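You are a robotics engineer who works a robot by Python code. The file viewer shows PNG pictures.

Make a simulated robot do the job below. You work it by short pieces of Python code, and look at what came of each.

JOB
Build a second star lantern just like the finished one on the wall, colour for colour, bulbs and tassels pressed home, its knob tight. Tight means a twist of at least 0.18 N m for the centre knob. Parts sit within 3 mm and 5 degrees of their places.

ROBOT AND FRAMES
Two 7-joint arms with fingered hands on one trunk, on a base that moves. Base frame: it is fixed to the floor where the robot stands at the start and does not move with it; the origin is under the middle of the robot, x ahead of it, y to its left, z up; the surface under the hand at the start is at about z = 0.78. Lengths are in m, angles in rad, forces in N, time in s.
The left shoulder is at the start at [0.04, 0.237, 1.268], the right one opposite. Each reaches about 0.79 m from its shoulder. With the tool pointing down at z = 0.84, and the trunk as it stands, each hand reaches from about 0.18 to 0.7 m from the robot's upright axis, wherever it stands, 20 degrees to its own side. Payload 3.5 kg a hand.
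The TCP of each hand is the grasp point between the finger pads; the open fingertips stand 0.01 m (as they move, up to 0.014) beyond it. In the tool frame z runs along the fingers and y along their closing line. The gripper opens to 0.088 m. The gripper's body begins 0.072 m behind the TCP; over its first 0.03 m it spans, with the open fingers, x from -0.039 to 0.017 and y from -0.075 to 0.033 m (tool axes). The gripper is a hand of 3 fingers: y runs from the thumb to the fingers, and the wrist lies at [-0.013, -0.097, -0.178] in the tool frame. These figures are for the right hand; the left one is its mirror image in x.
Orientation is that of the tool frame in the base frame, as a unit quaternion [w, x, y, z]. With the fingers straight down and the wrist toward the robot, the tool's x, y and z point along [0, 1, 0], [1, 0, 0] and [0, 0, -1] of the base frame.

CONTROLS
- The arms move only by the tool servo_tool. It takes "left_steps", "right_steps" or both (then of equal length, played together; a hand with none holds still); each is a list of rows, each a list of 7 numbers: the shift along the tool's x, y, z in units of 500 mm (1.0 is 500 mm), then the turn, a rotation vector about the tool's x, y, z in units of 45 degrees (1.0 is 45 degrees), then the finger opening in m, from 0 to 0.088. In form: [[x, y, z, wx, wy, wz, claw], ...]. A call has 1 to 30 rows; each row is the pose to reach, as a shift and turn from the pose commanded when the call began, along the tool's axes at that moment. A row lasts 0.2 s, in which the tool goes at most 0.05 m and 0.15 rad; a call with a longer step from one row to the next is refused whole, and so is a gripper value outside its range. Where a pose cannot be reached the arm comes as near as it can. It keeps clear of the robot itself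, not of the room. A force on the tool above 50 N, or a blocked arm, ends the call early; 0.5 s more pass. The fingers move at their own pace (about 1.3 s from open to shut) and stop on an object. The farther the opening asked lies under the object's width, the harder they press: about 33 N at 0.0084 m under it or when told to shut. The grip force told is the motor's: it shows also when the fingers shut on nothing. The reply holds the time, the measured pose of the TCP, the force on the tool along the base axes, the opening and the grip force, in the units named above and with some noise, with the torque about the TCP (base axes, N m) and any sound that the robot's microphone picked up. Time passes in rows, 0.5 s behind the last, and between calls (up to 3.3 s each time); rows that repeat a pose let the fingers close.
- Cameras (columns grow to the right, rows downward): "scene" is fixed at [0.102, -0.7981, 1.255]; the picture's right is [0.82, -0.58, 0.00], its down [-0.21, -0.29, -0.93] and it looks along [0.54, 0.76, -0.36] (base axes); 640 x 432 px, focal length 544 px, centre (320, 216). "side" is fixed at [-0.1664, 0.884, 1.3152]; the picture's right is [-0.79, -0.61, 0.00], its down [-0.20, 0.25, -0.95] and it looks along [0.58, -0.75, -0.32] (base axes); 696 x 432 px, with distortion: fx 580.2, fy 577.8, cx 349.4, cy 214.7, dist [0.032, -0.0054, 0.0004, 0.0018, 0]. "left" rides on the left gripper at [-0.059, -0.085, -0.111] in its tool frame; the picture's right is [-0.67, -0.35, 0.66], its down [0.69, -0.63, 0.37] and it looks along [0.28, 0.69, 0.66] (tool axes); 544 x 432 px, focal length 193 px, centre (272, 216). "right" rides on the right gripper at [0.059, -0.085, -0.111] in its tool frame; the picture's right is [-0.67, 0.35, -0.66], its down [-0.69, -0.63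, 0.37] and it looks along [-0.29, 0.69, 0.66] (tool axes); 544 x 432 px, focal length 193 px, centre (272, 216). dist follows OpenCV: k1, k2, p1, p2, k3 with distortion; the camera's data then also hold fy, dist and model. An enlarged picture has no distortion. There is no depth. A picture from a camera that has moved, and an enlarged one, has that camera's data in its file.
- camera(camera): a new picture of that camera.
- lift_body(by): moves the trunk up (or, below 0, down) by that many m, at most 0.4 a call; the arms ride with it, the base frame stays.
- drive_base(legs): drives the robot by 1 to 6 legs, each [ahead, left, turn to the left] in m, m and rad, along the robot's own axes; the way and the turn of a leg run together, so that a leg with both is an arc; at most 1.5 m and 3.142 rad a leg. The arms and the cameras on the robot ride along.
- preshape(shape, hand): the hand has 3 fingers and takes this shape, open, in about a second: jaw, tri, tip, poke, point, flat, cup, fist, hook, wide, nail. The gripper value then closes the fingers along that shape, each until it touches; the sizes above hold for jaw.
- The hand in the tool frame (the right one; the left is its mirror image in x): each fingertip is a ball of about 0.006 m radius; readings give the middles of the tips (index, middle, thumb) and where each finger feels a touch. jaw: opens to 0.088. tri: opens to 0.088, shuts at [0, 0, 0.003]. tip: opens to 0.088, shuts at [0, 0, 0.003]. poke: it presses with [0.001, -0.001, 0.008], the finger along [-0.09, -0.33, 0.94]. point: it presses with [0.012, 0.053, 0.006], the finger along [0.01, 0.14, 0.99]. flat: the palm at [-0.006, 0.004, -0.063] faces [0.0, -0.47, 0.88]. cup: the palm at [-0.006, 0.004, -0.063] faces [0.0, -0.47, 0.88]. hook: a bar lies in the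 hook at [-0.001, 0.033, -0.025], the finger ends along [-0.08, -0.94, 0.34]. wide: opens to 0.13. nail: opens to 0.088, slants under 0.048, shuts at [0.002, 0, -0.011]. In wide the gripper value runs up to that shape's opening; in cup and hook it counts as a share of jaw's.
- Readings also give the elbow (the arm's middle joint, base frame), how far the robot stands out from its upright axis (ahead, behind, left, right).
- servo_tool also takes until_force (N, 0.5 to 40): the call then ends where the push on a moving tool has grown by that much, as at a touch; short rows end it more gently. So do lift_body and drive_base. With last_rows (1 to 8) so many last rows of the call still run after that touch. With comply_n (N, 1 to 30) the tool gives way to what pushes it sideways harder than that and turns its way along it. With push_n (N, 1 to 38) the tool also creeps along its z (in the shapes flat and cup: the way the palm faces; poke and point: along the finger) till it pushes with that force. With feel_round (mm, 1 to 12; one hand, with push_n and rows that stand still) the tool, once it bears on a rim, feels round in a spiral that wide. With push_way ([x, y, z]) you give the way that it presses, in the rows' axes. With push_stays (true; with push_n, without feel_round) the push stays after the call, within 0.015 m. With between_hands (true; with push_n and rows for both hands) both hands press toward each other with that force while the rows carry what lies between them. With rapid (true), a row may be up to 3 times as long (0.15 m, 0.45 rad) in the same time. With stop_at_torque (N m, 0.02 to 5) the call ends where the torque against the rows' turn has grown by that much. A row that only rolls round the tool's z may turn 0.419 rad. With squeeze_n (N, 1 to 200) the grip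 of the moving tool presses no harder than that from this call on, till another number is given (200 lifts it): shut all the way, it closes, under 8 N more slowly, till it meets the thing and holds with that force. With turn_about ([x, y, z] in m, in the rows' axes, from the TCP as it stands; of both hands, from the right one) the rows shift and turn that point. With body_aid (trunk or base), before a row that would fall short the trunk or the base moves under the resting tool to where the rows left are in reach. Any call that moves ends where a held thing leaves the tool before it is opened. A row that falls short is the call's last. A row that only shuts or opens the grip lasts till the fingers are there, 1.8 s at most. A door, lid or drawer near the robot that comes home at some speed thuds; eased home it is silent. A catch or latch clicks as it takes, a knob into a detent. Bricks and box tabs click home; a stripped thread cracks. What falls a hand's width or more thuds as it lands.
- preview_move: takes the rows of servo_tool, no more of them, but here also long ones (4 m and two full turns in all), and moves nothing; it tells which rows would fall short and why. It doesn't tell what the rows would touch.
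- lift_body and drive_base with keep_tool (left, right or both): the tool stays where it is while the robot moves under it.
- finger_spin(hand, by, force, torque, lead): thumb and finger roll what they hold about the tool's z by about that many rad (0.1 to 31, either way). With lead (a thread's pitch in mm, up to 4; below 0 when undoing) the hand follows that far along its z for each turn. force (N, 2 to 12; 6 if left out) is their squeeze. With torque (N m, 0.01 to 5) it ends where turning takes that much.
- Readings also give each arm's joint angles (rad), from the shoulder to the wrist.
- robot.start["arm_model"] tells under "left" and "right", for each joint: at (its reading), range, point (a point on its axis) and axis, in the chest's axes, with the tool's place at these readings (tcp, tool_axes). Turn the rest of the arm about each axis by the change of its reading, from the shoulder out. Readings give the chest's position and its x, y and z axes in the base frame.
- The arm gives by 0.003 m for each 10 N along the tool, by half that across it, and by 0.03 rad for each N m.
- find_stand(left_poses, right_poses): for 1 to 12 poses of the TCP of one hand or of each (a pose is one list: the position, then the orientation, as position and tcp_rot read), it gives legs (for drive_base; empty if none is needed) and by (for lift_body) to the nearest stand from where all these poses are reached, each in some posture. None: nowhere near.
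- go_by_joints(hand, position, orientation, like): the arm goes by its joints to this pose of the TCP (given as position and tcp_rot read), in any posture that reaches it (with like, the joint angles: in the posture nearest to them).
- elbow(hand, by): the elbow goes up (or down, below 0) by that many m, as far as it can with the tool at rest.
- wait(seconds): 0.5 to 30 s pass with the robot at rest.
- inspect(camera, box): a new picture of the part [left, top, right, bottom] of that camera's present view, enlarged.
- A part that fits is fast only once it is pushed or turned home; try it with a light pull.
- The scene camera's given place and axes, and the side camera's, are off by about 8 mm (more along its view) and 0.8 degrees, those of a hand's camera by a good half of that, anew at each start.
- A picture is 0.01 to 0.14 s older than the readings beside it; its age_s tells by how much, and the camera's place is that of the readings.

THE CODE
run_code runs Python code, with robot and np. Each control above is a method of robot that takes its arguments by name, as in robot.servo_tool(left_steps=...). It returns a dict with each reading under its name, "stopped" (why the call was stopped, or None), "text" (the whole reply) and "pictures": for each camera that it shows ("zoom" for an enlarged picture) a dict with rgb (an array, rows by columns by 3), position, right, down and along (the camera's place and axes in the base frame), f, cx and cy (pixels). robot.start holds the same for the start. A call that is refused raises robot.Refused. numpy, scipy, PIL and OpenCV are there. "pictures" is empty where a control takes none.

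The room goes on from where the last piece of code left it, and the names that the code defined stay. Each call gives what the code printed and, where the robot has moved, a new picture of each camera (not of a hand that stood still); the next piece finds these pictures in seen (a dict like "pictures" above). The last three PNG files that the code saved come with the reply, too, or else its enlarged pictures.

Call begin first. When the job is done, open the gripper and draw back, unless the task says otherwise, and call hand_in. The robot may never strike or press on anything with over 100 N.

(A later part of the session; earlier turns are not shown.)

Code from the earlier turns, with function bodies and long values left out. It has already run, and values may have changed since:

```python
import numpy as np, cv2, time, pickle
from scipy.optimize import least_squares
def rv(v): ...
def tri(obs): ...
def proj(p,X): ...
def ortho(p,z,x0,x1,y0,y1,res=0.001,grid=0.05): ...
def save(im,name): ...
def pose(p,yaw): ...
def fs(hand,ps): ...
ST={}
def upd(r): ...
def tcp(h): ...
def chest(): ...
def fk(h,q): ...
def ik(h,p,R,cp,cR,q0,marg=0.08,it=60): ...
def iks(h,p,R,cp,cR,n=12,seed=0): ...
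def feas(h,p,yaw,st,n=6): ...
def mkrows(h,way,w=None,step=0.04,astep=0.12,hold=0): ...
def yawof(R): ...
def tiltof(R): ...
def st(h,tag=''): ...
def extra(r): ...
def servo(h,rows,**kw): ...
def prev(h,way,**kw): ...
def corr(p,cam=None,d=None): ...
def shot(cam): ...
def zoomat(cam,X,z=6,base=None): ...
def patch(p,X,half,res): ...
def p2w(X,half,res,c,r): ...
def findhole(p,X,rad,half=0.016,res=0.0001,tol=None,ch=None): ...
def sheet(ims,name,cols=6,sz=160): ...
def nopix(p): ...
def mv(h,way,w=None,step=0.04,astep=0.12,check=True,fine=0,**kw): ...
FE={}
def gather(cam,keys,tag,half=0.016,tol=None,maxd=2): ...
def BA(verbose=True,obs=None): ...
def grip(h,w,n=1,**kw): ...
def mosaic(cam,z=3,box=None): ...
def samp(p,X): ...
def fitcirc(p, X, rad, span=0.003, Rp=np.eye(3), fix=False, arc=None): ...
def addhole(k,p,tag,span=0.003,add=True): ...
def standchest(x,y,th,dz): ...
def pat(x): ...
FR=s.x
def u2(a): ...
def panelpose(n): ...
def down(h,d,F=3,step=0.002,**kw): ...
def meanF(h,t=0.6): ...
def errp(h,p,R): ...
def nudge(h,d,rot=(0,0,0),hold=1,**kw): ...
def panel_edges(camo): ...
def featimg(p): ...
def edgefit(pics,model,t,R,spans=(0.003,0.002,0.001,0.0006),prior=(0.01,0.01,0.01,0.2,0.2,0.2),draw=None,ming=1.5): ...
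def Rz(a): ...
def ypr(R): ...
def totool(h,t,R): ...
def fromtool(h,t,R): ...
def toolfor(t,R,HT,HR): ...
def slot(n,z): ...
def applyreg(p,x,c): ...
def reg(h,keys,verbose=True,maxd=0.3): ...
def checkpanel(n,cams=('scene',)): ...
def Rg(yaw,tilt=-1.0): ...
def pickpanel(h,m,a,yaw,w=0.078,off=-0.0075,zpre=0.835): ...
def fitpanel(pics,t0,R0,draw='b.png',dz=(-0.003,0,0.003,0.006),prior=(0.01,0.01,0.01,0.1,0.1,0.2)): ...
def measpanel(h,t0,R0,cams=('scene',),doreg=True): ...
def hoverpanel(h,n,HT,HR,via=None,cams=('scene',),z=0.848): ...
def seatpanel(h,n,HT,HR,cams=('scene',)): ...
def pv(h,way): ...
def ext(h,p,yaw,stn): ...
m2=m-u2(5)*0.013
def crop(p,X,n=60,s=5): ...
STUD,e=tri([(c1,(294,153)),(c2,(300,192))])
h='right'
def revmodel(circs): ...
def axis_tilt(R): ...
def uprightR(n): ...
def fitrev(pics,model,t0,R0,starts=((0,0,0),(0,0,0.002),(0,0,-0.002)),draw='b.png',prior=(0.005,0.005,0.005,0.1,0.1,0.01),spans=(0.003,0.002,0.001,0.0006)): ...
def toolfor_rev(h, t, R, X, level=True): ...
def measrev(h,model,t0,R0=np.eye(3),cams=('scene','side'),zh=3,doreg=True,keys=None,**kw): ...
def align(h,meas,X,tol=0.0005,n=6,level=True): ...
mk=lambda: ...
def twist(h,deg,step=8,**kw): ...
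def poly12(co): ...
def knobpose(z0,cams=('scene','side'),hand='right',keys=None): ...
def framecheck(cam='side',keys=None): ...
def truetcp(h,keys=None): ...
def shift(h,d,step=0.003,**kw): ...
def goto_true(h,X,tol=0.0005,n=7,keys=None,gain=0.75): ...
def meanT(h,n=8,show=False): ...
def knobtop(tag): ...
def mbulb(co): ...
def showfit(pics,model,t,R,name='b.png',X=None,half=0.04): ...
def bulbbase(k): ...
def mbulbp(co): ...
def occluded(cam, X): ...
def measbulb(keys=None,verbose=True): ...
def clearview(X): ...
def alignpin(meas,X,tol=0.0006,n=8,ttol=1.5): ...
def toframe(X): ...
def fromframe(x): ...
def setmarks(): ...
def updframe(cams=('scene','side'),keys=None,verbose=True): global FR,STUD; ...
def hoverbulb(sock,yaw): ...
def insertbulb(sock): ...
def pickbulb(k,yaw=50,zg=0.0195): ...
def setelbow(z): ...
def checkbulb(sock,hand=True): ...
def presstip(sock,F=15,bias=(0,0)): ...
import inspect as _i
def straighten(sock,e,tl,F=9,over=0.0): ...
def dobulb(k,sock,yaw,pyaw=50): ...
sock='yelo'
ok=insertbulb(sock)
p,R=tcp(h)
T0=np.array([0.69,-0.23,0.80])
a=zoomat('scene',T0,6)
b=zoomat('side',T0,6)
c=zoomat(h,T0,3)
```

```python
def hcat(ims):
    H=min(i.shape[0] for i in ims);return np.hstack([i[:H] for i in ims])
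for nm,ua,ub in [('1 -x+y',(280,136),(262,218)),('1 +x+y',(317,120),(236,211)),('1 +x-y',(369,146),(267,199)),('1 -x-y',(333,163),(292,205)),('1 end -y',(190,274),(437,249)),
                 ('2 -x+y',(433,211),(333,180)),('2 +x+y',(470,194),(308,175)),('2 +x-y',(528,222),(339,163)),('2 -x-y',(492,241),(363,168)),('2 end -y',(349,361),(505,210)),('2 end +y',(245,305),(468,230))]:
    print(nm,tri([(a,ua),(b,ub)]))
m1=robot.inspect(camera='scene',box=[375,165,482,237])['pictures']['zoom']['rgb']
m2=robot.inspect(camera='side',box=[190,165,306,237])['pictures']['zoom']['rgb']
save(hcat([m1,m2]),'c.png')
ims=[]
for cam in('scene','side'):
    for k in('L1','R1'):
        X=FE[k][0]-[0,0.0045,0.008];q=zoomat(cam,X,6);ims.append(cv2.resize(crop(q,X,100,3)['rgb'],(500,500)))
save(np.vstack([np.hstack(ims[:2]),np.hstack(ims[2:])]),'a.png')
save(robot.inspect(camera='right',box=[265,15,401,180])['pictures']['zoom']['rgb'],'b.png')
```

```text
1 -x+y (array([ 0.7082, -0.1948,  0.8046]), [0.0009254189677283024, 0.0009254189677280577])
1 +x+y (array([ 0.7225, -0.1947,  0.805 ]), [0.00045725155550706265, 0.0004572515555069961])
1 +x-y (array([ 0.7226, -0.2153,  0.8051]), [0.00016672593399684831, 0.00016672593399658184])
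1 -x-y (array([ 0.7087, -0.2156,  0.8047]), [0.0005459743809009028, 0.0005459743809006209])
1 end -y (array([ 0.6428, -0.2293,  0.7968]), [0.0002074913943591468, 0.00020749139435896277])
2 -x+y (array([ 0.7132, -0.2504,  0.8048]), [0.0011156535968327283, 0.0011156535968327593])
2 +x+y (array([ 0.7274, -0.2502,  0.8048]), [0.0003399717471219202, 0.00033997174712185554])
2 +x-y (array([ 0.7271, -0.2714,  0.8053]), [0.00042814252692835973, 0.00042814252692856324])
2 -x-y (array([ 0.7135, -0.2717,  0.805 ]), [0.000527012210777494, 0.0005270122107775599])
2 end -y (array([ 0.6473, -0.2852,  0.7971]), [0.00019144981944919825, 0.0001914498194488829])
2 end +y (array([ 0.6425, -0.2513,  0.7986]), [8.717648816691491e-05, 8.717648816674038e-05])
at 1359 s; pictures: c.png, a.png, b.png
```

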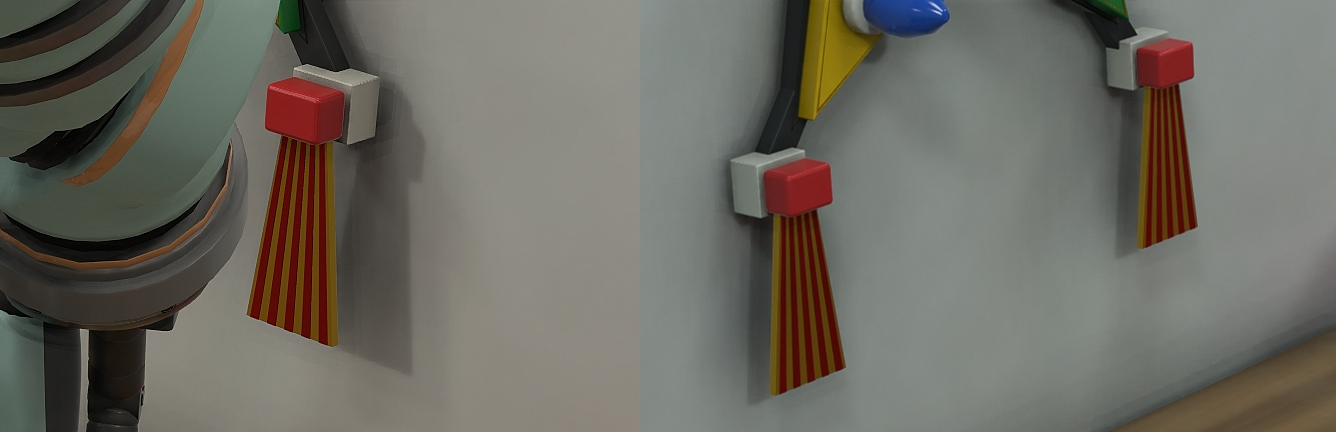

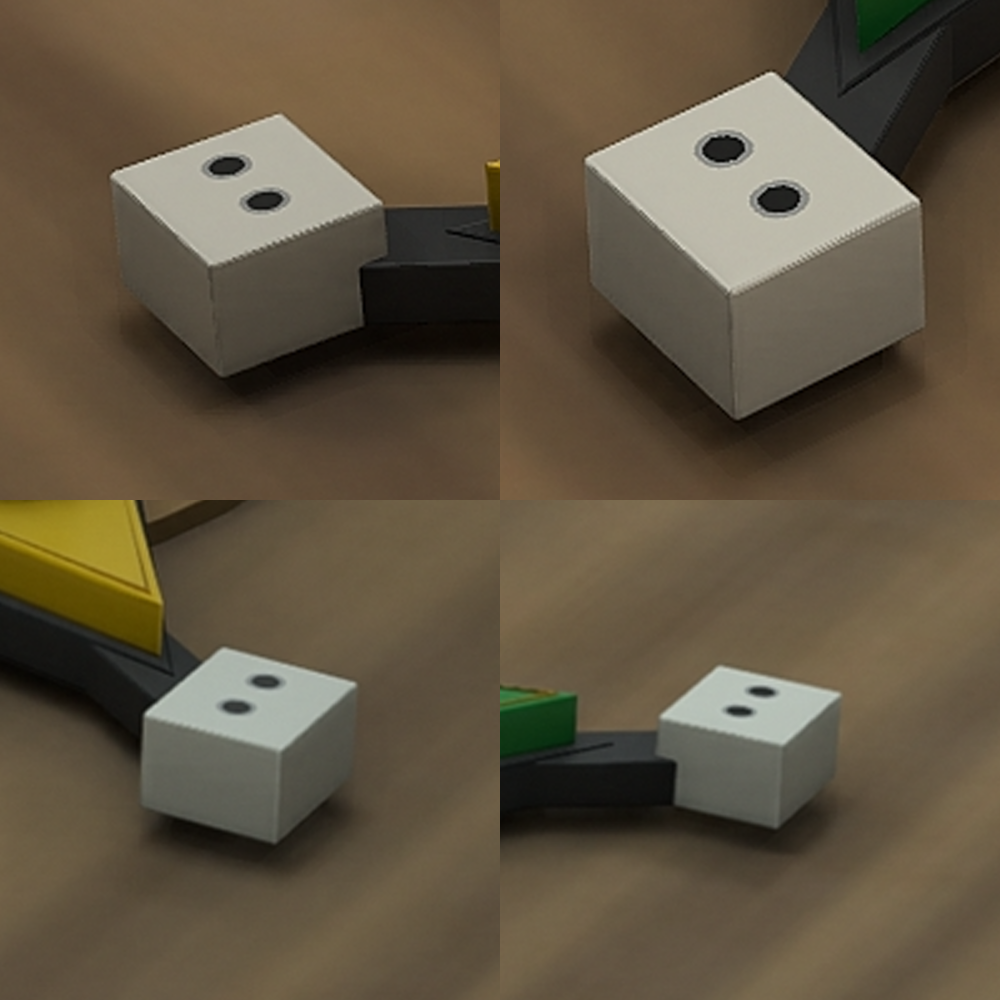

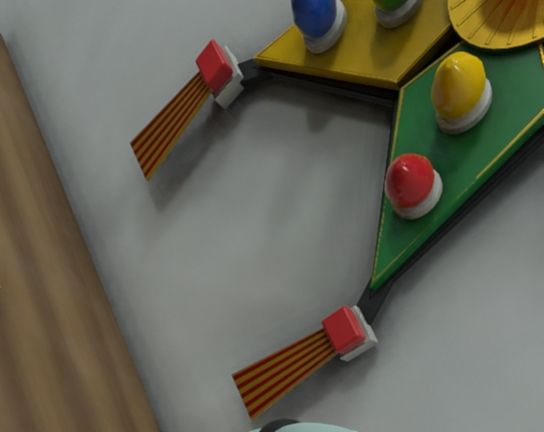

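```python
TP=dict(hx=0.008,hy=0.011,H=0.014,r=0.0015,xe=-0.0745,we=0.018,w0=0.009,z0=0.0025,z1=0.0055)
def seg(A,B,step=0.0015,m=0.0):
    A=np.array(A,float);B=np.array(B,float);L=np.linalg.norm(B-A);T=(B-A)/L;n=max(2,int((L-2*m)/step));s=np.linspace(m,L-m,n)
    return A+s[:,None]*T,np.tile(T,(n,1))
def mtassel(c,q=None):
    q=q or TP;hx,hy,H,r=q['hx'],q['hy'],q['H'],q['r'];P=[];T=[]
    lo=np.array([-hx,-hy,0]);hi=np.array([hx,hy,H])
    vis={(ax,s):(c[ax]>hi[ax] if s>0 else c[ax]<lo[ax]) for ax in range(3) for s in(-1,1)}
    for ax in range(3):
        a1,a2=[k for k in range(3) if k!=ax]
        for s1 in(-1,1):
            for s2 in(-1,1):
                if vis[(a1,s1)]==vis[(a2,s2)]: continue
                A=np.zeros(3);A[a1]=(hi if s1>0 else lo)[a1]-s1*r;A[a2]=(hi if s2>0 else lo)[a2]-s2*r;B=A.copy();A[ax]=lo[ax];B[ax]=hi[ax]
                d=c-(A+B)/2;n=np.cross(np.eye(3)[ax],d);n/=np.linalg.norm(n);o=np.zeros(3);o[a1]=s1;o[a2]=s2
                if n@o<0: n=-n
                if a1==0 and s1<0 and a2==2 and s2<0: continue
                p_,t_=seg(A+r*n,B+r*n,0.001,0.002);P.append(p_);T.append(t_)
    xe,we,w0,z0,z1=q['xe'],q['we'],q['w0'],q['z0'],q['z1']
    F=[]
    for s in(-1,1):
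        nrm=np.array([(we-w0),s*(-hx-xe),0]);v=(c-np.array([xe,s*we,0]))@nrm>0
        z=z0 if (v==(c[2]>z1)) else z1
        F.append(seg([-hx,s*w0,z],[xe,s*we,z],0.002,0.002))
    z=z0 if ((c[0]<xe)==(c[2]>z1)) else z1
    F.append(seg([xe,-we,z],[xe,we,z],0.002,0.002))
    for p_,t_ in F:
        d=c-p_
        with np.errstate(divide='ignore',invalid='ignore'):
            t1=(lo-0.001-p_)/d;t2=(hi+0.001-p_)/d
        hid=np.minimum(t1,t2).max(1).clip(0)<np.maximum(t1,t2).min(1)
        P.append(p_[~hid]);T.append(t_[~hid])
    P=np.vstack(P);T=np.vstack(T);return P,T,np.zeros(len(P),int)
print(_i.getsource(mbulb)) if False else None
print([ (x.shape,x[:2]) for x in mbulb(np.array([0.3,0,0.3]))])
def showt(pics,t,R,name='b.png',half=0.05,model=None):
    showfit(pics,model or mtassel,t,R,name,X=t+R@[-0.032,0,0.005],half=half)
t1=np.array([0.7155,-0.2051,0.7915]);R1=Rz(4.9)
print(Rz(4.9))
showt([a,b,c],t1,R1)
```

```text
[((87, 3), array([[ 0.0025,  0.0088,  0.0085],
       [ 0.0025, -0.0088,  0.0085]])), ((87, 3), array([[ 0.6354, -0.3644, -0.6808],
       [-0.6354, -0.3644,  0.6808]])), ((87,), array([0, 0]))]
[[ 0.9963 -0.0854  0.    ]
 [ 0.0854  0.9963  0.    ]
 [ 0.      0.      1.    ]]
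at 1359 s; pictures: b.png
```

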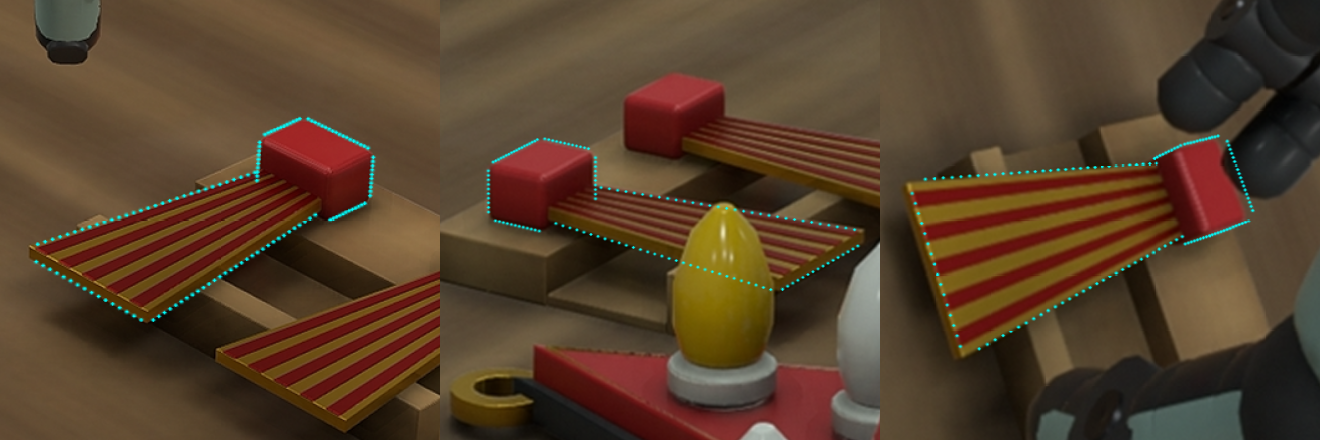

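```python
from scipy.ndimage import map_coordinates,gaussian_filter
def edgeobs(p,Pw,Tw,span,ming=2.0):
    if '_lab' not in p: p['_lab']=gaussian_filter(cv2.cvtColor(p['rgb'],cv2.COLOR_RGB2LAB).astype(float),(0.9,0.9,0))
    uv=proj(p,Pw);d=proj(p,Pw+Tw*1e-4)-uv;d/=np.linalg.norm(d,axis=1)[:,None];n=np.c_[-d[:,1],d[:,0]]
    sc=p['f']/((Pw.mean(0)-p['position'])@p['along']);N=max(2.0,span*sc);s=np.arange(-N-1,N+1.01,0.25)
    prof=0
    for k in(-1.5,0,1.5):
        Q=uv[:,None,:]+s[None,:,None]*n[:,None,:]+k*d[:,None,:]-0.5
        prof=prof+np.stack([map_coordinates(p['_lab'][...,ch],[Q[...,1],Q[...,0]],order=1,mode='nearest') for ch in range(3)],-1)/3
    g=np.linalg.norm((prof[:,4:]-prof[:,:-4])*[0.7,1.3,1.0],axis=2);s2=s[2:-2];gw=g*np.exp(-0.5*(s2/(N*1.0))**2)
    i=gw.argmax(1);ok=(g[np.arange(len(i)),i]>ming)&(i>1)&(i<len(s2)-2)
    return uv+s2[i][:,None]*n,n,ok,sc
keys=['hx','hy','H','xe','we','w0','z0','z1']
def unpack(x):
    q=dict(TP);q.update(zip(keys,x[:8]));return q,[(np.r_[x[8:10],x[14]],Rz(np.degrees(x[10]))),(np.r_[x[11:13],x[14]],Rz(np.degrees(x[13])))]
x=np.r_[[TP[k] for k in keys],0.7155,-0.2051,np.radians(4.9),0.7203,-0.2609,np.radians(4.9),0.7915]
# fixed sampling for differentiation
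def tpts(x,p,j,ref=None):
    q,ps=unpack(x);t,R=ps[j];P,T,K=mtassel(R.T@(p['position']-t),q);return P@R.T+t,T@R.T
for span in(0.0015,0.001,0.0006,0.0006):
    A=[];bb=[]
    for p in(a,b):
        for j in(0,1):
            Pw,Tw=tpts(x,p,j);o,n,ok,sc=edgeobs(p,Pw,Tw,span);uv=proj(p,Pw);J=[]
            for i in range(len(x)):
                for eps in(1e-7,-1e-7):
                    x2=x.copy();x2[i]+=eps;P2,_=tpts(x2,p,j)
                    if P2.shape==Pw.shape: break
                J.append(((proj(p,P2)-uv)*n).sum(1)/eps if P2.shape==Pw.shape else np.zeros(len(Pw)))
            A.append(np.array(J).T[ok]/sc);bb.append(((o-uv)*n).sum(1)[ok]/sc)
    A=np.vstack(A);bb=np.concatenate(bb);pri=np.ones(len(x))*0.001;pri[[10,13]]=0.03
    s=least_squares(lambda d:np.r_[(A@(d*pri)-bb)/0.00015,d],np.zeros(len(x)),loss='cauchy');x=x+s.x*pri
    print(np.round(x*1000,2),len(bb),np.median(np.abs(s.fun[:len(bb)]))*0.15)
q,ps=unpack(x);print(q,ps[0][0],ps[1][0],np.degrees(x[[10,13]]))
showt([a,b,c],*ps[0],model=lambda c_:mtassel(c_,q));showt([a,b,c],*ps[1],name='c.png',model=lambda c_:mtassel(c_,q))
```

```text
[   7.82   10.77   13.66  -74.55   17.31    8.73    2.41    5.53  715.69 -205.02   91.08  720.4  -260.97   89.88  791.5 ] 545 0.05060515829246123
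[   7.82   10.76   13.62  -74.54   17.19    8.72    2.4     5.57  715.71 -205.02   92.1   720.41 -260.95   91.21  791.49] 523 0.049226570391982395
[   7.8    10.77   13.6   -74.55   17.18    8.7     2.37    5.56  715.74 -205.01   91.97  720.43 -260.96   91.16  791.5 ] 523 0.033119510436214236
[   7.8    10.77   13.58  -74.54   17.19    8.7     2.37    5.55  715.74 -205.02   91.66  720.43 -260.96   91.01  791.51] 523 0.03243408026531445
{'hx': np.float64(0.007800649662799035), 'hy': np.float64(0.010767100655305097), 'H': np.float64(0.013584751276145236), 'r': 0.0015, 'xe': np.float64(-0.0745391851755147), 'we': np.float64(0.01719030527954409), 'w0': np.float64(0.008703706732000329), 'z0': np.float64(0.0023693623876586125), 'z1': np.float64(0.005553790784795585)} [ 0.7157 -0.205   0.7915] [ 0.7204 -0.261   0.7915] [5.2518 5.2145]
at 1359 s; pictures: b.png, c.png
```

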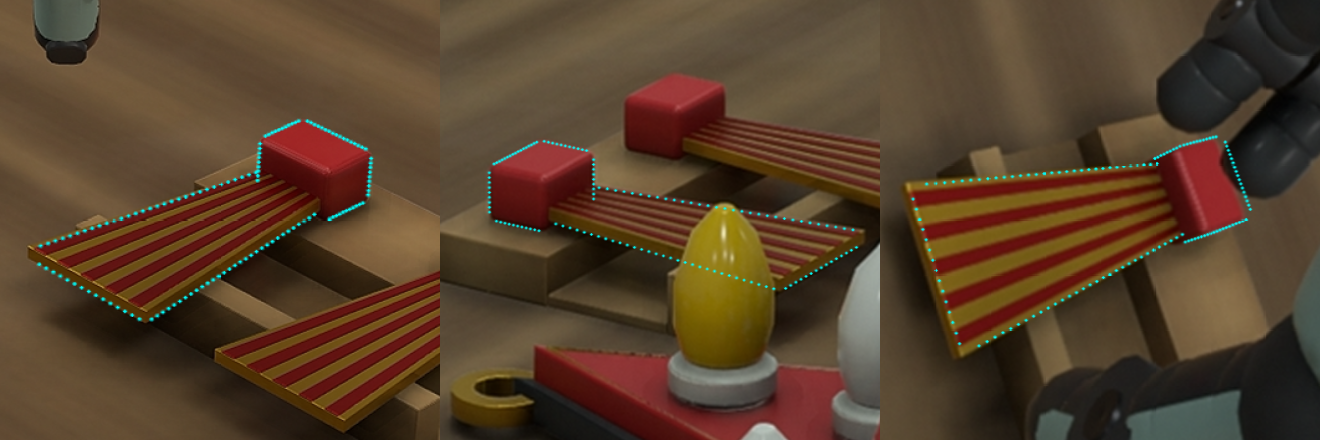

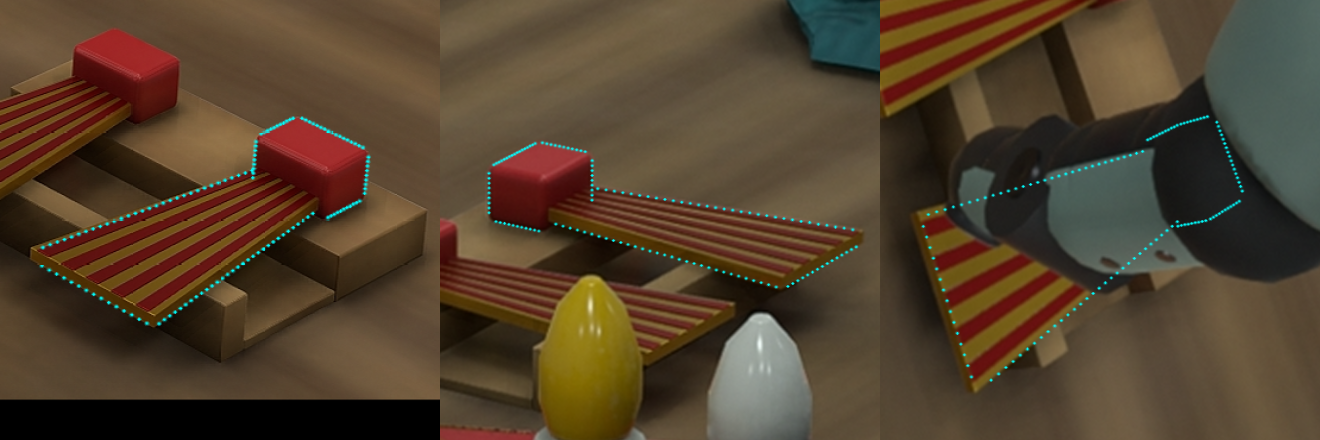

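```python
TP.update({k:float(v) for k,v in q.items()});TAS=[ps[0],ps[1]]
updframe()
BL={k:(FE[k+'1'][0]+FE[k+'2'][0])/2 for k in'LR'};print(BL,np.degrees(FR[2]))
Rt=Rg(95,0)
pv(h,[([0.7157,-0.205,0.88],Rt),([0.7157,-0.205,0.803],Rt)])
pv(h,[([0.7204,-0.261,0.88],Rt),([0.7204,-0.261,0.803],Rt)])
for k in'LR':
    X=BL[k];pv(h,[([0.6,-0.25,0.89],Rt),([X[0]+0.03,X[1],0.89],Rt),([X[0],X[1],0.86],Rt),([X[0],X[1],0.808],Rt)])
print({k:v for k,v in ST.items() if not k.startswith(('left','right','pictures','text'))})
```

```text
frame [ 0.5037 -0.1369] 4.87 moved [0.02 0.01] 0.0 n 10 max res 0.38
{'L': array([ 0.3534, -0.0461,  0.7978]), 'R': array([ 0.3709, -0.2518,  0.7978])} 4.865513471812628
4 right hand would fall short: row 3, 4 (row 3: the arm is stretched; short by 0.007 m and 0.07 rad; the last pose is in reach with the trunk moved by -0.15 m; with body_aid the robot looks for a place from which the rows are in reach)
4 right hand would fall short: row 3, 4 (row 3: the arm is stretched; short by 0.017 m and 0.157 rad; the last pose is in reach with the trunk moved by -0.2 m; with body_aid the robot looks for a place from which the rows are in reach)
7 every row is in reach
7 every row is in reach
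{'stopped': None, 'time_s': 1359.1, 'trunk travel left (down, up)': [-0.253, 0.201], 'robot x, y, heading': [0.0024, -0.0041, 0.448], 'stands out': [0.517, 0.258, 0.563, 0.596], 'chest position': [0.0039, 0.0016, 1.1764], 'chest axes': [[0.8959, 0.4304, -0.1098], [-0.433, 0.9014, 0.0003], [0.0991, 0.0473, 0.994]], 'arm_model': {'left': {'at': [1.07338, 0.71942, -0.74124, 1.89508, 1.42628, -2.06717, 1.76051], 'range': [[-1.15192, 2.96706], [-0.40143, 2.56563], [-2.56563, 2.56563], [0.03491, 2.51327], [-2.86234, 2.86234], [-2.86234, 2.86234], [-3.00197, 3.00197]], 'point': [[0.037, 0.1725, 0.0012], [0.0545, 0.2368, 0.0112], [0.1271, 0.2836, -0.0154], [0.3136, 0.3714, -0.0683], [0.369, 0.2993, -0.0377], [0.4285, 0.1305, 0.0381], [0.4634, 0.1305, -0.0043]], 'axis': [[0.0007, -0.9552, -0.2959], [0.4752, -0.26, 0.8406], [-0.8034, -0.5179, 0.2939], [-0.056, -0.4256, -0.9032], [-0.306, 0.8684, -0.3902], [-0.9744, 0.1632, -0.1546], [-0.6358, -0.0004, 0.7719]], 'slides': [False, False, False, False, False, False, False], 'tcp': [0.533, 0.1179, -0.1354], 'tool_axes': [[-0.0002, 1.0, 0.0004], [0.9991, 0.0002, 0.0433], [0.0433, 0.0004, -0.9991]]}, 'right': {'at': [0.40561, -0.18099, 0.09477, 2.26596, 0.78016, -2.51293, 0.87598], 'range': [[-1.15192, 2.96706], [-0.40143, 2.56563], [-2.56563, 2.56563], [0.03491, 2.51327], [-2.86234, 2.86234], [-2.86234, 2.86234], [-3.00197, 3.00197]], 'point': [[0.037, -0.1735, 0.001], [0.0449, -0.2404, 0.0026], [0.0767, -0.2222, -0.08], [0.1778, -0.179, -0.2622], [0.2476, -0.1842, -0.1966], [0.3428, -0.2057, -0.0285], [0.3777, -0.2057, -0.0709]], 'axis': [[-0.0007, -0.9555, 0.2952], [-0.918, -0.1165, -0.3791], [0.3519, 0.2015, -0.9141], [0.0952, -0.9792, -0.1792], [0.4896, -0.1107, 0.8649], [0.8314, -0.5544, 0.0367], [0.6358, 0.0003, -0.7719]], 'slides':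 [False, False, False, False, False, False, False], 'tcp': [0.4472, -0.193, -0.2019], 'tool_axes': [[0.0, 1.0, 0.0003], [0.9991, 0.0, 0.0432], [0.0432, 0.0003, -0.9991]]}}, 'stopped in row 16 (right hand)': "the force on the tool changed by as much as was asked; the commanded pose now lies on the row's line, as far along as the tool got", 'stopped in row 19 (right hand)': "the force on the tool changed by as much as was asked; the commanded pose now lies on the row's line, as far along as the tool got", 'stopped in row 9 (left hand)': "the force on the tool changed by as much as was asked; the commanded pose now lies on the row's line, as far along as the tool got", 'stopped in row 17 (left hand)': "the force on the tool changed by as much as was asked; the commanded pose now lies on the row's line, as far along as the tool got", 'stopped in row 8 (left hand)': "the force on the tool changed by as much as was asked; the commanded pose now lies on the row's line, as far along as the tool got", 'stopped in row 16 (left hand)': "the force on the tool changed by as much as was asked; the commanded pose now lies on the row's line, as far along as the tool got", 'stopped in row 10 (left hand)': "the force on the tool changed by as much as was asked; the commanded pose now lies on the row's line, as far along as the tool got", 'stopped in row 15 (right hand)': "the force on the tool changed by as much as was asked; the commanded pose now lies on the row's line, as far along as the tool got", 'stopped in row 12 (right hand)': "the force on the tool changed by as much as was asked; the commanded pose now lies on the row's line, as far along as the tool got", 'stopped in row 17 (right hand)': "the force on the tool changed by as much as was asked; the commanded pose now lies on the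 row's line, as far along as the tool got", 'stopped in row 9 (right hand)': "the force on the tool changed by as much as was asked; the commanded pose now lies on the row's line, as far along as the tool got", 'stopped in row 23 (right hand)': "the force on the tool changed by as much as was asked; the commanded pose now lies on the row's line, as far along as the tool got", 'stopped in row 5 (right hand)': 'the held thing left the tool; the commanded pose is now the measured one', 'stopped in row 18 (right hand)': "the force on the tool changed by as much as was asked; the commanded pose now lies on the row's line, as far along as the tool got", 'fingers rolled': 4.451, 'strokes': 7, 'stopped in row 13 (right hand)': "the force on the tool changed by as much as was asked; the commanded pose now lies on the row's line, as far along as the tool got", 'stopped in row 7 (right hand)': 'the torque grew by the amount asked; the commanded pose is now the measured one', 'stopped in row 3 (right hand)': 'the torque grew by the amount asked; the commanded pose is now the measured one', 'stopped in row 11 (right hand)': "the force on the tool changed by as much as was asked; the commanded pose now lies on the row's line, as far along as the tool got", 'heard': 'snap', 'stopped in row 10 (right hand)': "the force on the tool changed by as much as was asked; the commanded pose now lies on the row's line, as far along as the tool got", 'stopped in row 14 (right hand)': "the force on the tool changed by as much as was asked; the commanded pose now lies on the row's line, as far along as the tool got"}
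at 1359 s; pictures: scene, side, 7078_zoom.png, 7080_zoom.png, 7082_zoom.png
```

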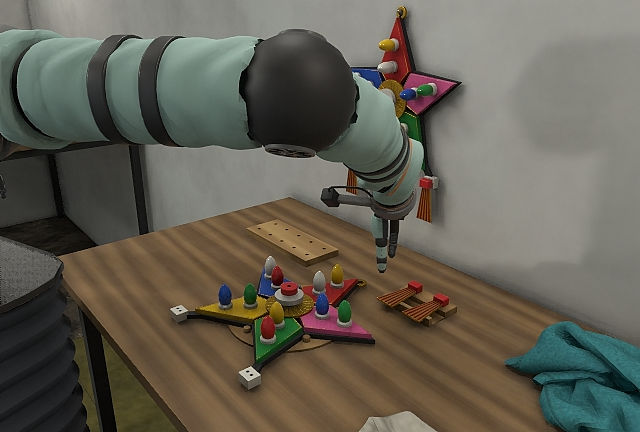

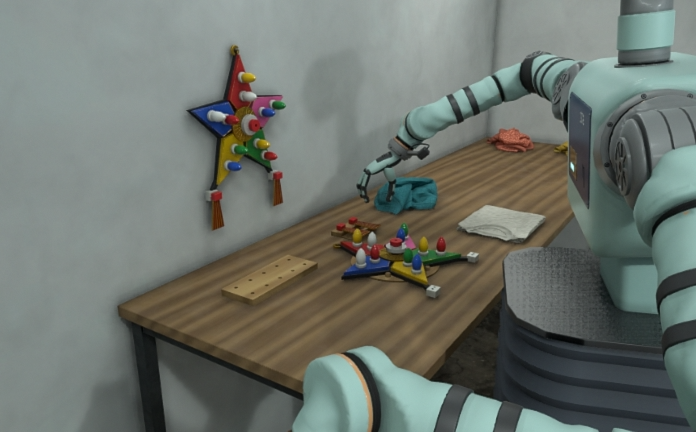

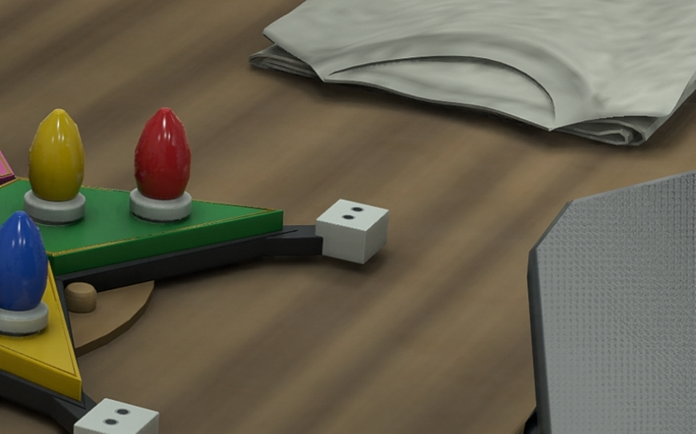

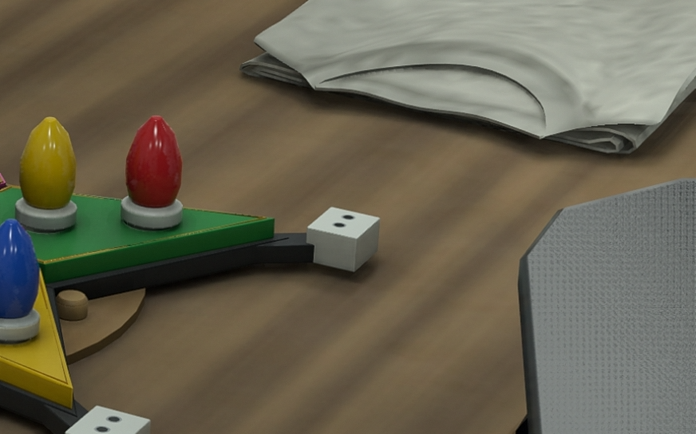

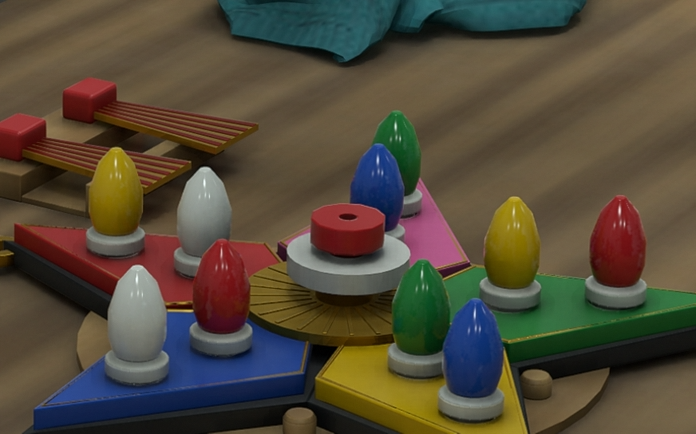

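```python
r=upd(robot.lift_body(by=-0.05,keep_tool='right'));extra(r);st(h);st('left')
print(ST['chest position'],ST['chest axes'][2],ST['trunk travel left (down, up)'])
pv(h,[([0.7157,-0.205,0.88],Rt),([0.7157,-0.205,0.803],Rt)])
pv(h,[([0.7204,-0.261,0.88],Rt),([0.7204,-0.261,0.803],Rt)])
for k in'LR':
    X=BL[k];pv(h,[([0.6,-0.25,0.89],Rt),([X[0]+0.03,X[1],0.89],Rt),([X[0],X[1],0.86],Rt),([X[0],X[1],0.808],Rt)])
```

```text
right [ 0.6207 -0.2271  0.8887] yaw 40.2 tilt 0.2 w 0.0391 g 0.1 F [0.8, 0.0, 0.7] elb [0.3298, -0.4307, 1.1959] q [ 0.42  1.86 -0.67  1.82  1.98 -0.52  0.  ] 
 left [0.1591 0.6196 0.7711] yaw 59.9 tilt 0.5 w 0.0729 g 0.0 F [-0.4, -0.3, 0.6] elb [-0.1707, 0.4508, 0.9393] q [-0.07  0.91  0.13  1.95  0.88 -1.47  1.28] 
[0.021, 0.0087, 1.1257] [0.1512, 0.0723, 0.9858] [-0.203, 0.251]
4 right hand would fall short: row 4 (row 4: the arm is stretched; short by 0.009 m and 0.0 rad; the last pose is in reach with the trunk moved by -0.1 m; with body_aid the robot looks for a place from which the rows are in reach)
4 right hand would fall short: row 3, 4 (row 3: the arm is stretched; short by 0.005 m and 0.035 rad; the last pose is in reach with the trunk moved by -0.15 m; with body_aid the robot looks for a place from which the rows are in reach)
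7 right hand would fall short: row 6 (row 6: joint 4 at its end (1 is at the shoulder); short by 0.016 m and 0.0 rad; another posture of the arm reaches the last pose; with body_aid the robot looks for a place from which the rows are in reach)
7 every row is in reach
at 1361 s; pictures: scene, left, side
```

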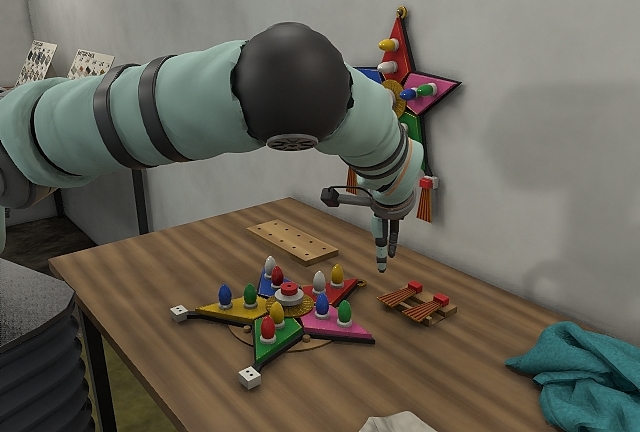

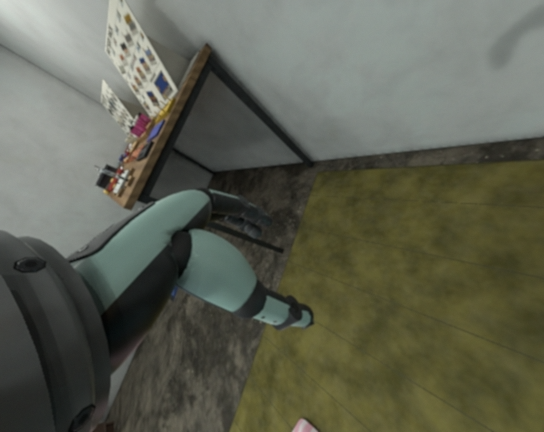

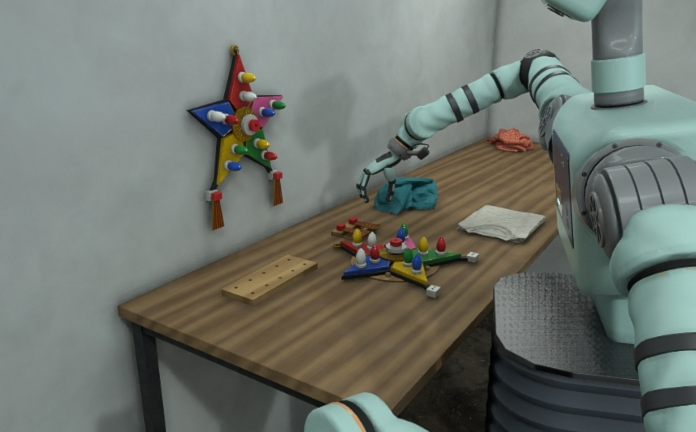

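```python
r=upd(robot.lift_body(by=-0.03,keep_tool='right'));extra(r)
RT=Rg(95.2,0)@rv([0,np.radians(-8),0]);print(RT)
pv(h,[([0.7157,-0.205,0.88],RT),([0.7157,-0.205,0.803],RT)])
pv(h,[([0.7204,-0.261,0.88],RT),([0.7204,-0.261,0.803],RT)])
mv(h,[([0.66,-0.22,0.885],RT),([0.7157,-0.205,0.86],RT)],w=0.036);mv(h,([0.7157,-0.205,0.83],RT),step=0.01);upd(robot.wait(seconds=0.5));st(h)
t,R=TAS[0];c=zoomat(h,t+R@[-0.025,0,0.005],2.5);a=zoomat('scene',t,6);b=zoomat('side',t,6)
showt([a,b,c],t,R);print(ST['right_fingertips'])
```

```text
[[-0.9862 -0.0906  0.1386]
 [-0.0898  0.9959  0.0126]
 [-0.1392  0.     -0.9903]]
4 every row is in reach
4 every row is in reach
 right [ 0.7147 -0.2061  0.8295] yaw 94.8 tilt 8.3 w 0.0361 g 0.0 F [-0.4, -0.1, -0.5] elb [0.4278, -0.3494, 1.0421] q [ 0.89  1.3  -0.65  0.96  2.52 -1.51 -1.14] 
[[0.007, 0.0238, 0.0039], [-0.0071, 0.0237, 0.0024], [-0.0001, -0.0237, 0.0016]]
at 1366 s; pictures: scene, right, left, side, b.png
```

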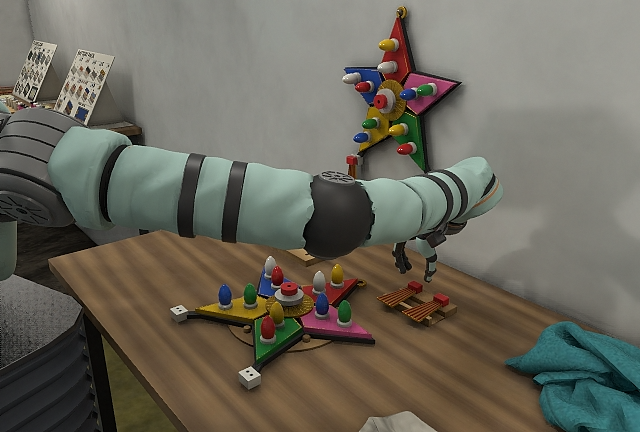

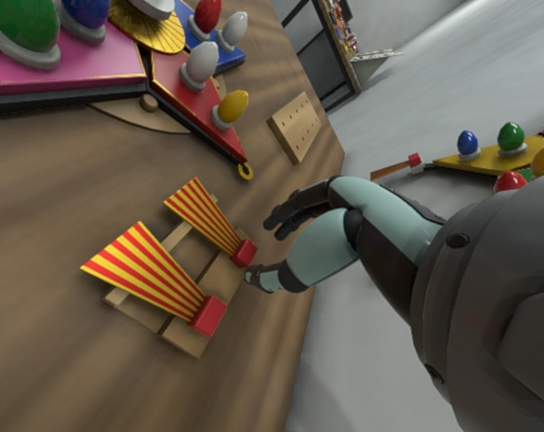

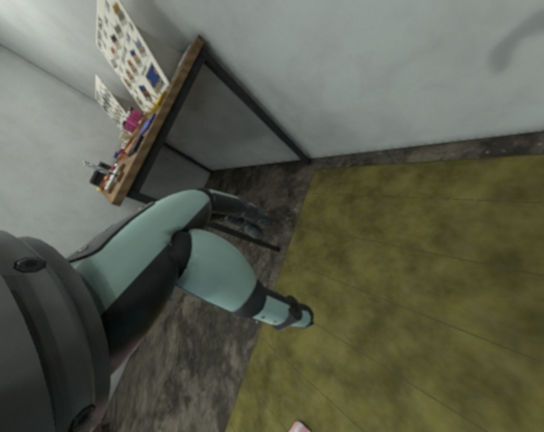

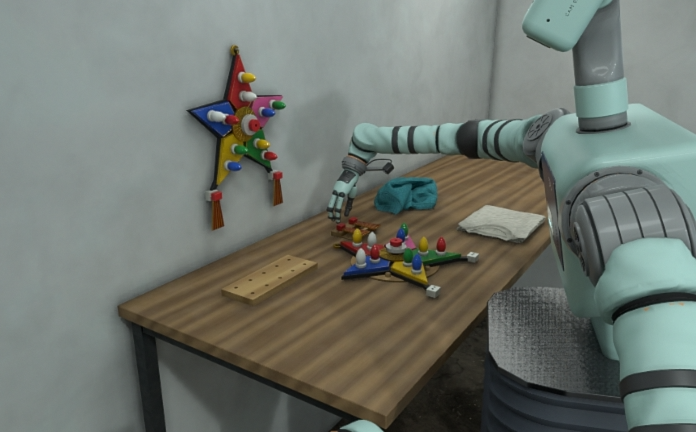

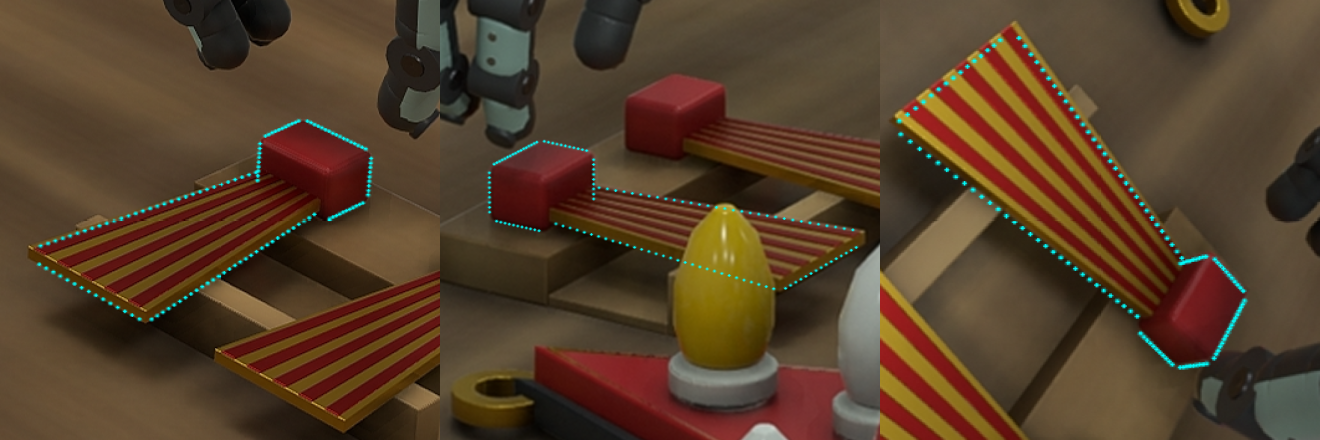

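```python
def fit6(pics,model,t,R,spans=(0.002,0.001,0.0006),prior=(0.003,0.003,0.003,0.05,0.05,0.05),mask=None):
    t=np.array(t,float);R=R.copy();t0=t.copy();R0=R.copy();pri=np.array(prior)
    for span in list(spans)+[spans[-1]]:
        A=[];bb=[];ns=[]
        for p in pics:
            P,T,K=model(R.T@(p['position']-t));Pw=P@R.T+t;Tw=T@R.T
            uv=proj(p,Pw);H_,W_=p['rgb'].shape[:2];ins=(uv[:,0]>8)&(uv[:,0]<W_-8)&(uv[:,1]>8)&(uv[:,1]<H_-8)
            if mask is not None: ins&=mask(p,Pw)
            if ins.sum()<3: ns.append(0);continue
            Pw=Pw[ins];Tw=Tw[ins];uv=uv[ins];o,n,ok,sc=edgeobs(p,Pw,Tw,span);J=[]
            for i in range(6):
                d=np.eye(3)[i]*1e-6 if i<3 else np.cross(np.eye(3)[i-3],Pw-t)*1e-6
                J.append(((proj(p,Pw+d)-uv)*n).sum(1)/1e-6)
            A.append(np.array(J).T[ok]/sc);bb.append(((o-uv)*n).sum(1)[ok]/sc);ns.append(int(ok.sum()))
        A=np.vstack(A);bb=np.concatenate(bb);cur=np.r_[t-t0,cv2.Rodrigues(R@R0.T)[0].ravel()]
        sg=max(0.00015,span/5)
        s=least_squares(lambda d:np.r_[(A@(d*pri)-bb)/sg,d+cur/pri],np.zeros(6),loss='cauchy');d=s.x*pri
        t=t+d[:3];R=rv(d[3:])@R
    res=np.abs(s.fun[:len(bb)])*sg
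    return t,R,ns,int((res<0.00025).sum())
def rpy(R): return np.round(np.degrees([np.arcsin(R[2,1]),np.arcsin(-R[2,0]),np.arctan2(R[1,0],R[0,0])]),2)
def head_in_hand(t,R,prior=(0.003,0.003,0.001,0.01,0.01,0.02),name='b.png'):
    c=zoomat(h,t+R@[-0.025,0,0.005],2.2);t2,R2,ns,ni=fit6([c],mtassel,t,R,spans=(0.003,0.002,0.001,0.0006),prior=prior)
    p,Rt=tcp(h);print('hand cam: off',np.round((t2-t)*1000,2),rpy(R2),ns,ni,'head centre in tool',np.round(Rt.T@(t2+R2@[0,0,0.0085]-p)*1000,2));return t2,R2,c
t,R=TAS[0]
shift(h,[0.001,0.001,0.804-tcp(h)[0][2]],step=0.004,until_force=3.5);upd(robot.wait(seconds=0.5));st(h)
t2,R2,c=head_in_hand(t,R);a=zoomat('scene',t,6);b=zoomat('side',t,6);showt([a,b,c],t2,R2)
save(hcat([cv2.resize(crop(p_,t+[0,0,0.01],110,2)['rgb'],(440,440)) for p_ in(a,b,c)]),'a.png')
```

```text
right [ 0.7166 -0.2039  0.8045] yaw 94.8 tilt 8.3 w 0.0361 g 0.0 F [-0.2, 0.6, 0.0] elb [0.4299, -0.345, 1.0301] q [ 0.89  1.26 -0.7   0.92  2.52 -1.47 -1.2 ] 
hand cam: off [-1.32 -1.4   1.31] [-3.64 -0.58  3.81] [132] 100 head centre in tool [ 2.9  -1.77  2.82]
at 1368 s; pictures: scene, right, side, b.png, a.png
```

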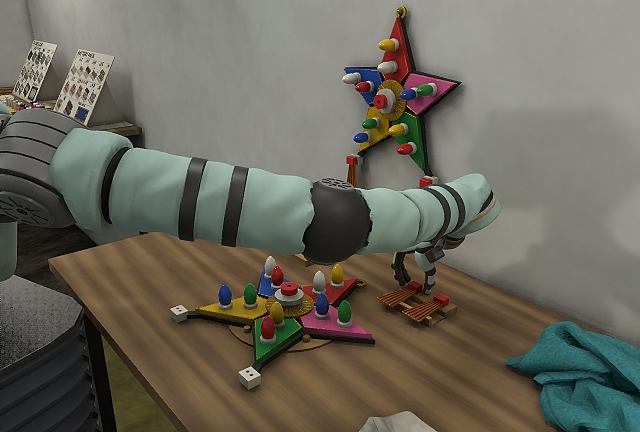

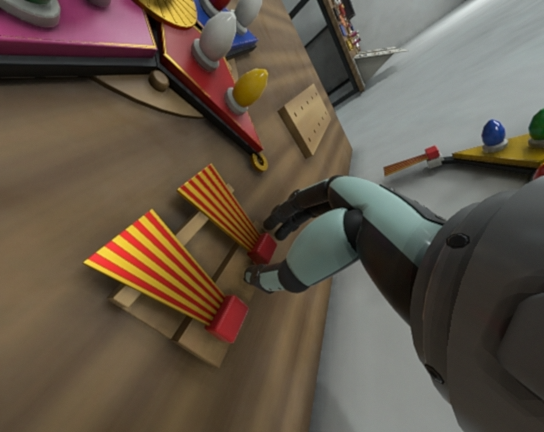

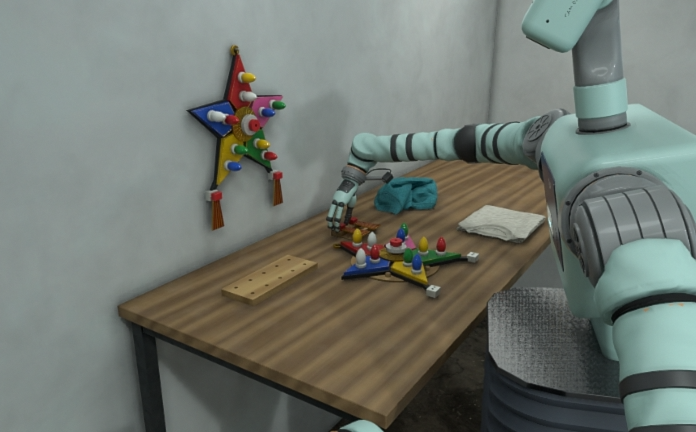

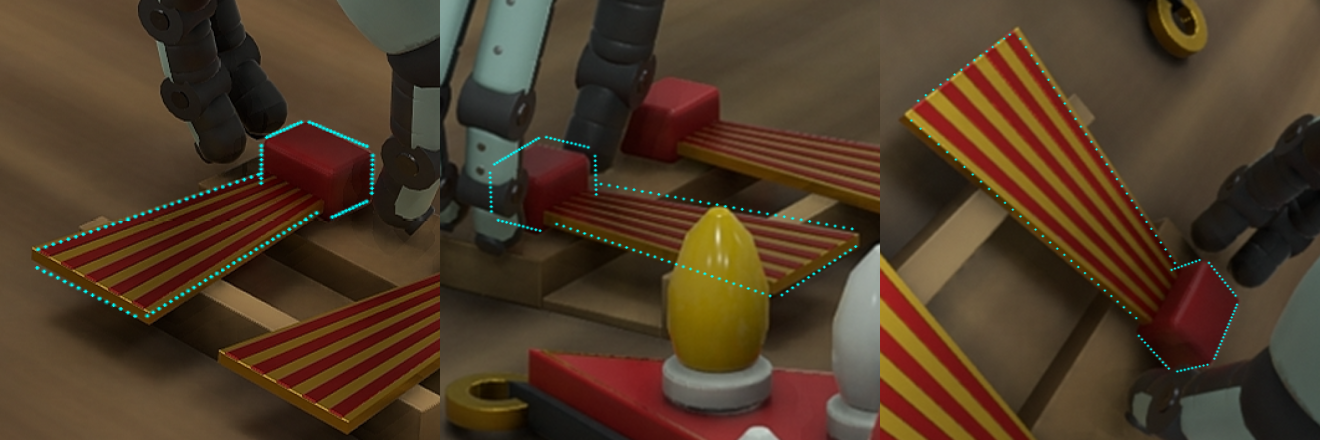

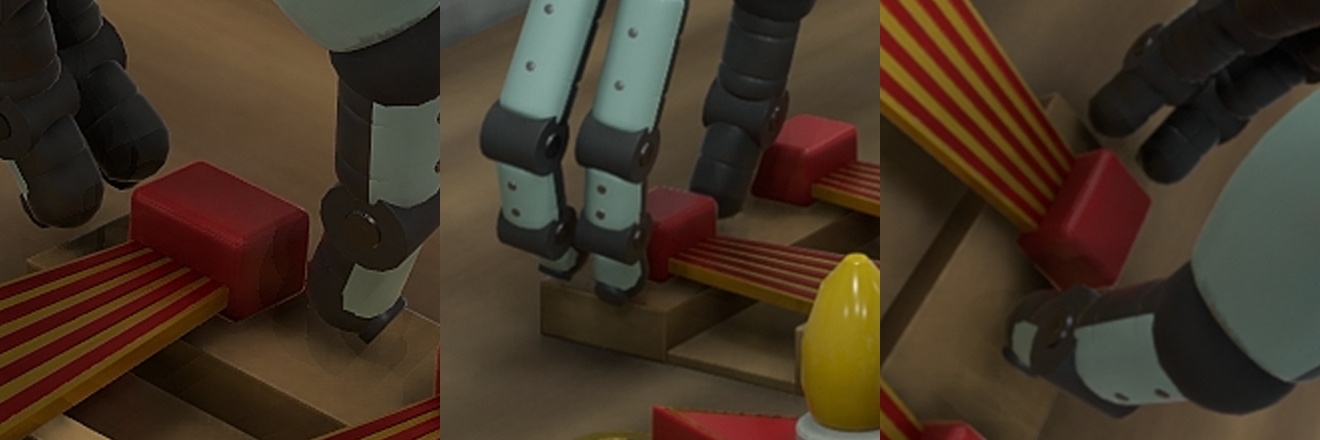

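```python
def mboth(c_):
    P,T,K=mtassel(c_);d=TAS[0][1].T@(TAS[1][0]-TAS[0][0]);P2,T2,K2=mtassel(c_-d);return np.vstack([P,P2+d]),np.vstack([T,T2]),np.r_[K,K2]
t,R=TAS[0]
for i in range(2):
    c=zoomat(h,t+R@[-0.025,-0.025,0.005],2.0)
    t2,R2,ns,ni=fit6([c],mboth,t,R,spans=(0.002,0.001,0.0006),prior=(0.001,0.001,0.001,0.004,0.004,0.006))
    p,Rt=tcp(h);print(np.round((t2-t)*1000,2),rpy(R2),ns,ni,np.round(Rt.T@(t2+R2@[0,0,0.0085]-p)*1000,2))
im=c['rgb'].copy();im=cv2.resize(im,None,fx=2,fy=2,interpolation=cv2.INTER_CUBIC);P,T,K=mboth(R2.T@(c['position']-t2))
for u,v in proj(c,P@R2.T+t2): cv2.circle(im,(int((2*u-.5)*16),int((2*v-.5)*16)),14,(0,255,255),-1,cv2.LINE_AA,4)
for f_ in ST['right_fingertips']:
    X=p+Rt@f_;u,v=proj(c,X)[0];cv2.circle(im,(int(2*u),int(2*v)),int(2*0.006*c['f']/((X-c['position'])@c['along'])),(0,255,0),1)
save(im,'a.png')
ims=[]
for p_ in(a,b):
    q_=crop(p_,t+[0,0,0.01],110,3);im=q_['rgb'].copy()
    for f_ in ST['right_fingertips']:
        X=p+Rt@f_;u,v=proj(q_,X)[0];cv2.circle(im,(int(u),int(v)),int(0.006*q_['f']/((X-q_['position'])@q_['along'])),(0,255,0),1)
    ims.append(im)
save(hcat(ims),'b.png')
```

```text
[-1.23 -0.66  0.94] [-0.2  -0.12  5.34] [263] 225 [ 2.74 -1.55  3.2 ]
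[-1.24 -0.68  0.96] [-0.22 -0.12  5.35] [263] 227 [ 2.75 -1.56  3.18]
at 1368 s; pictures: a.png, b.png
```

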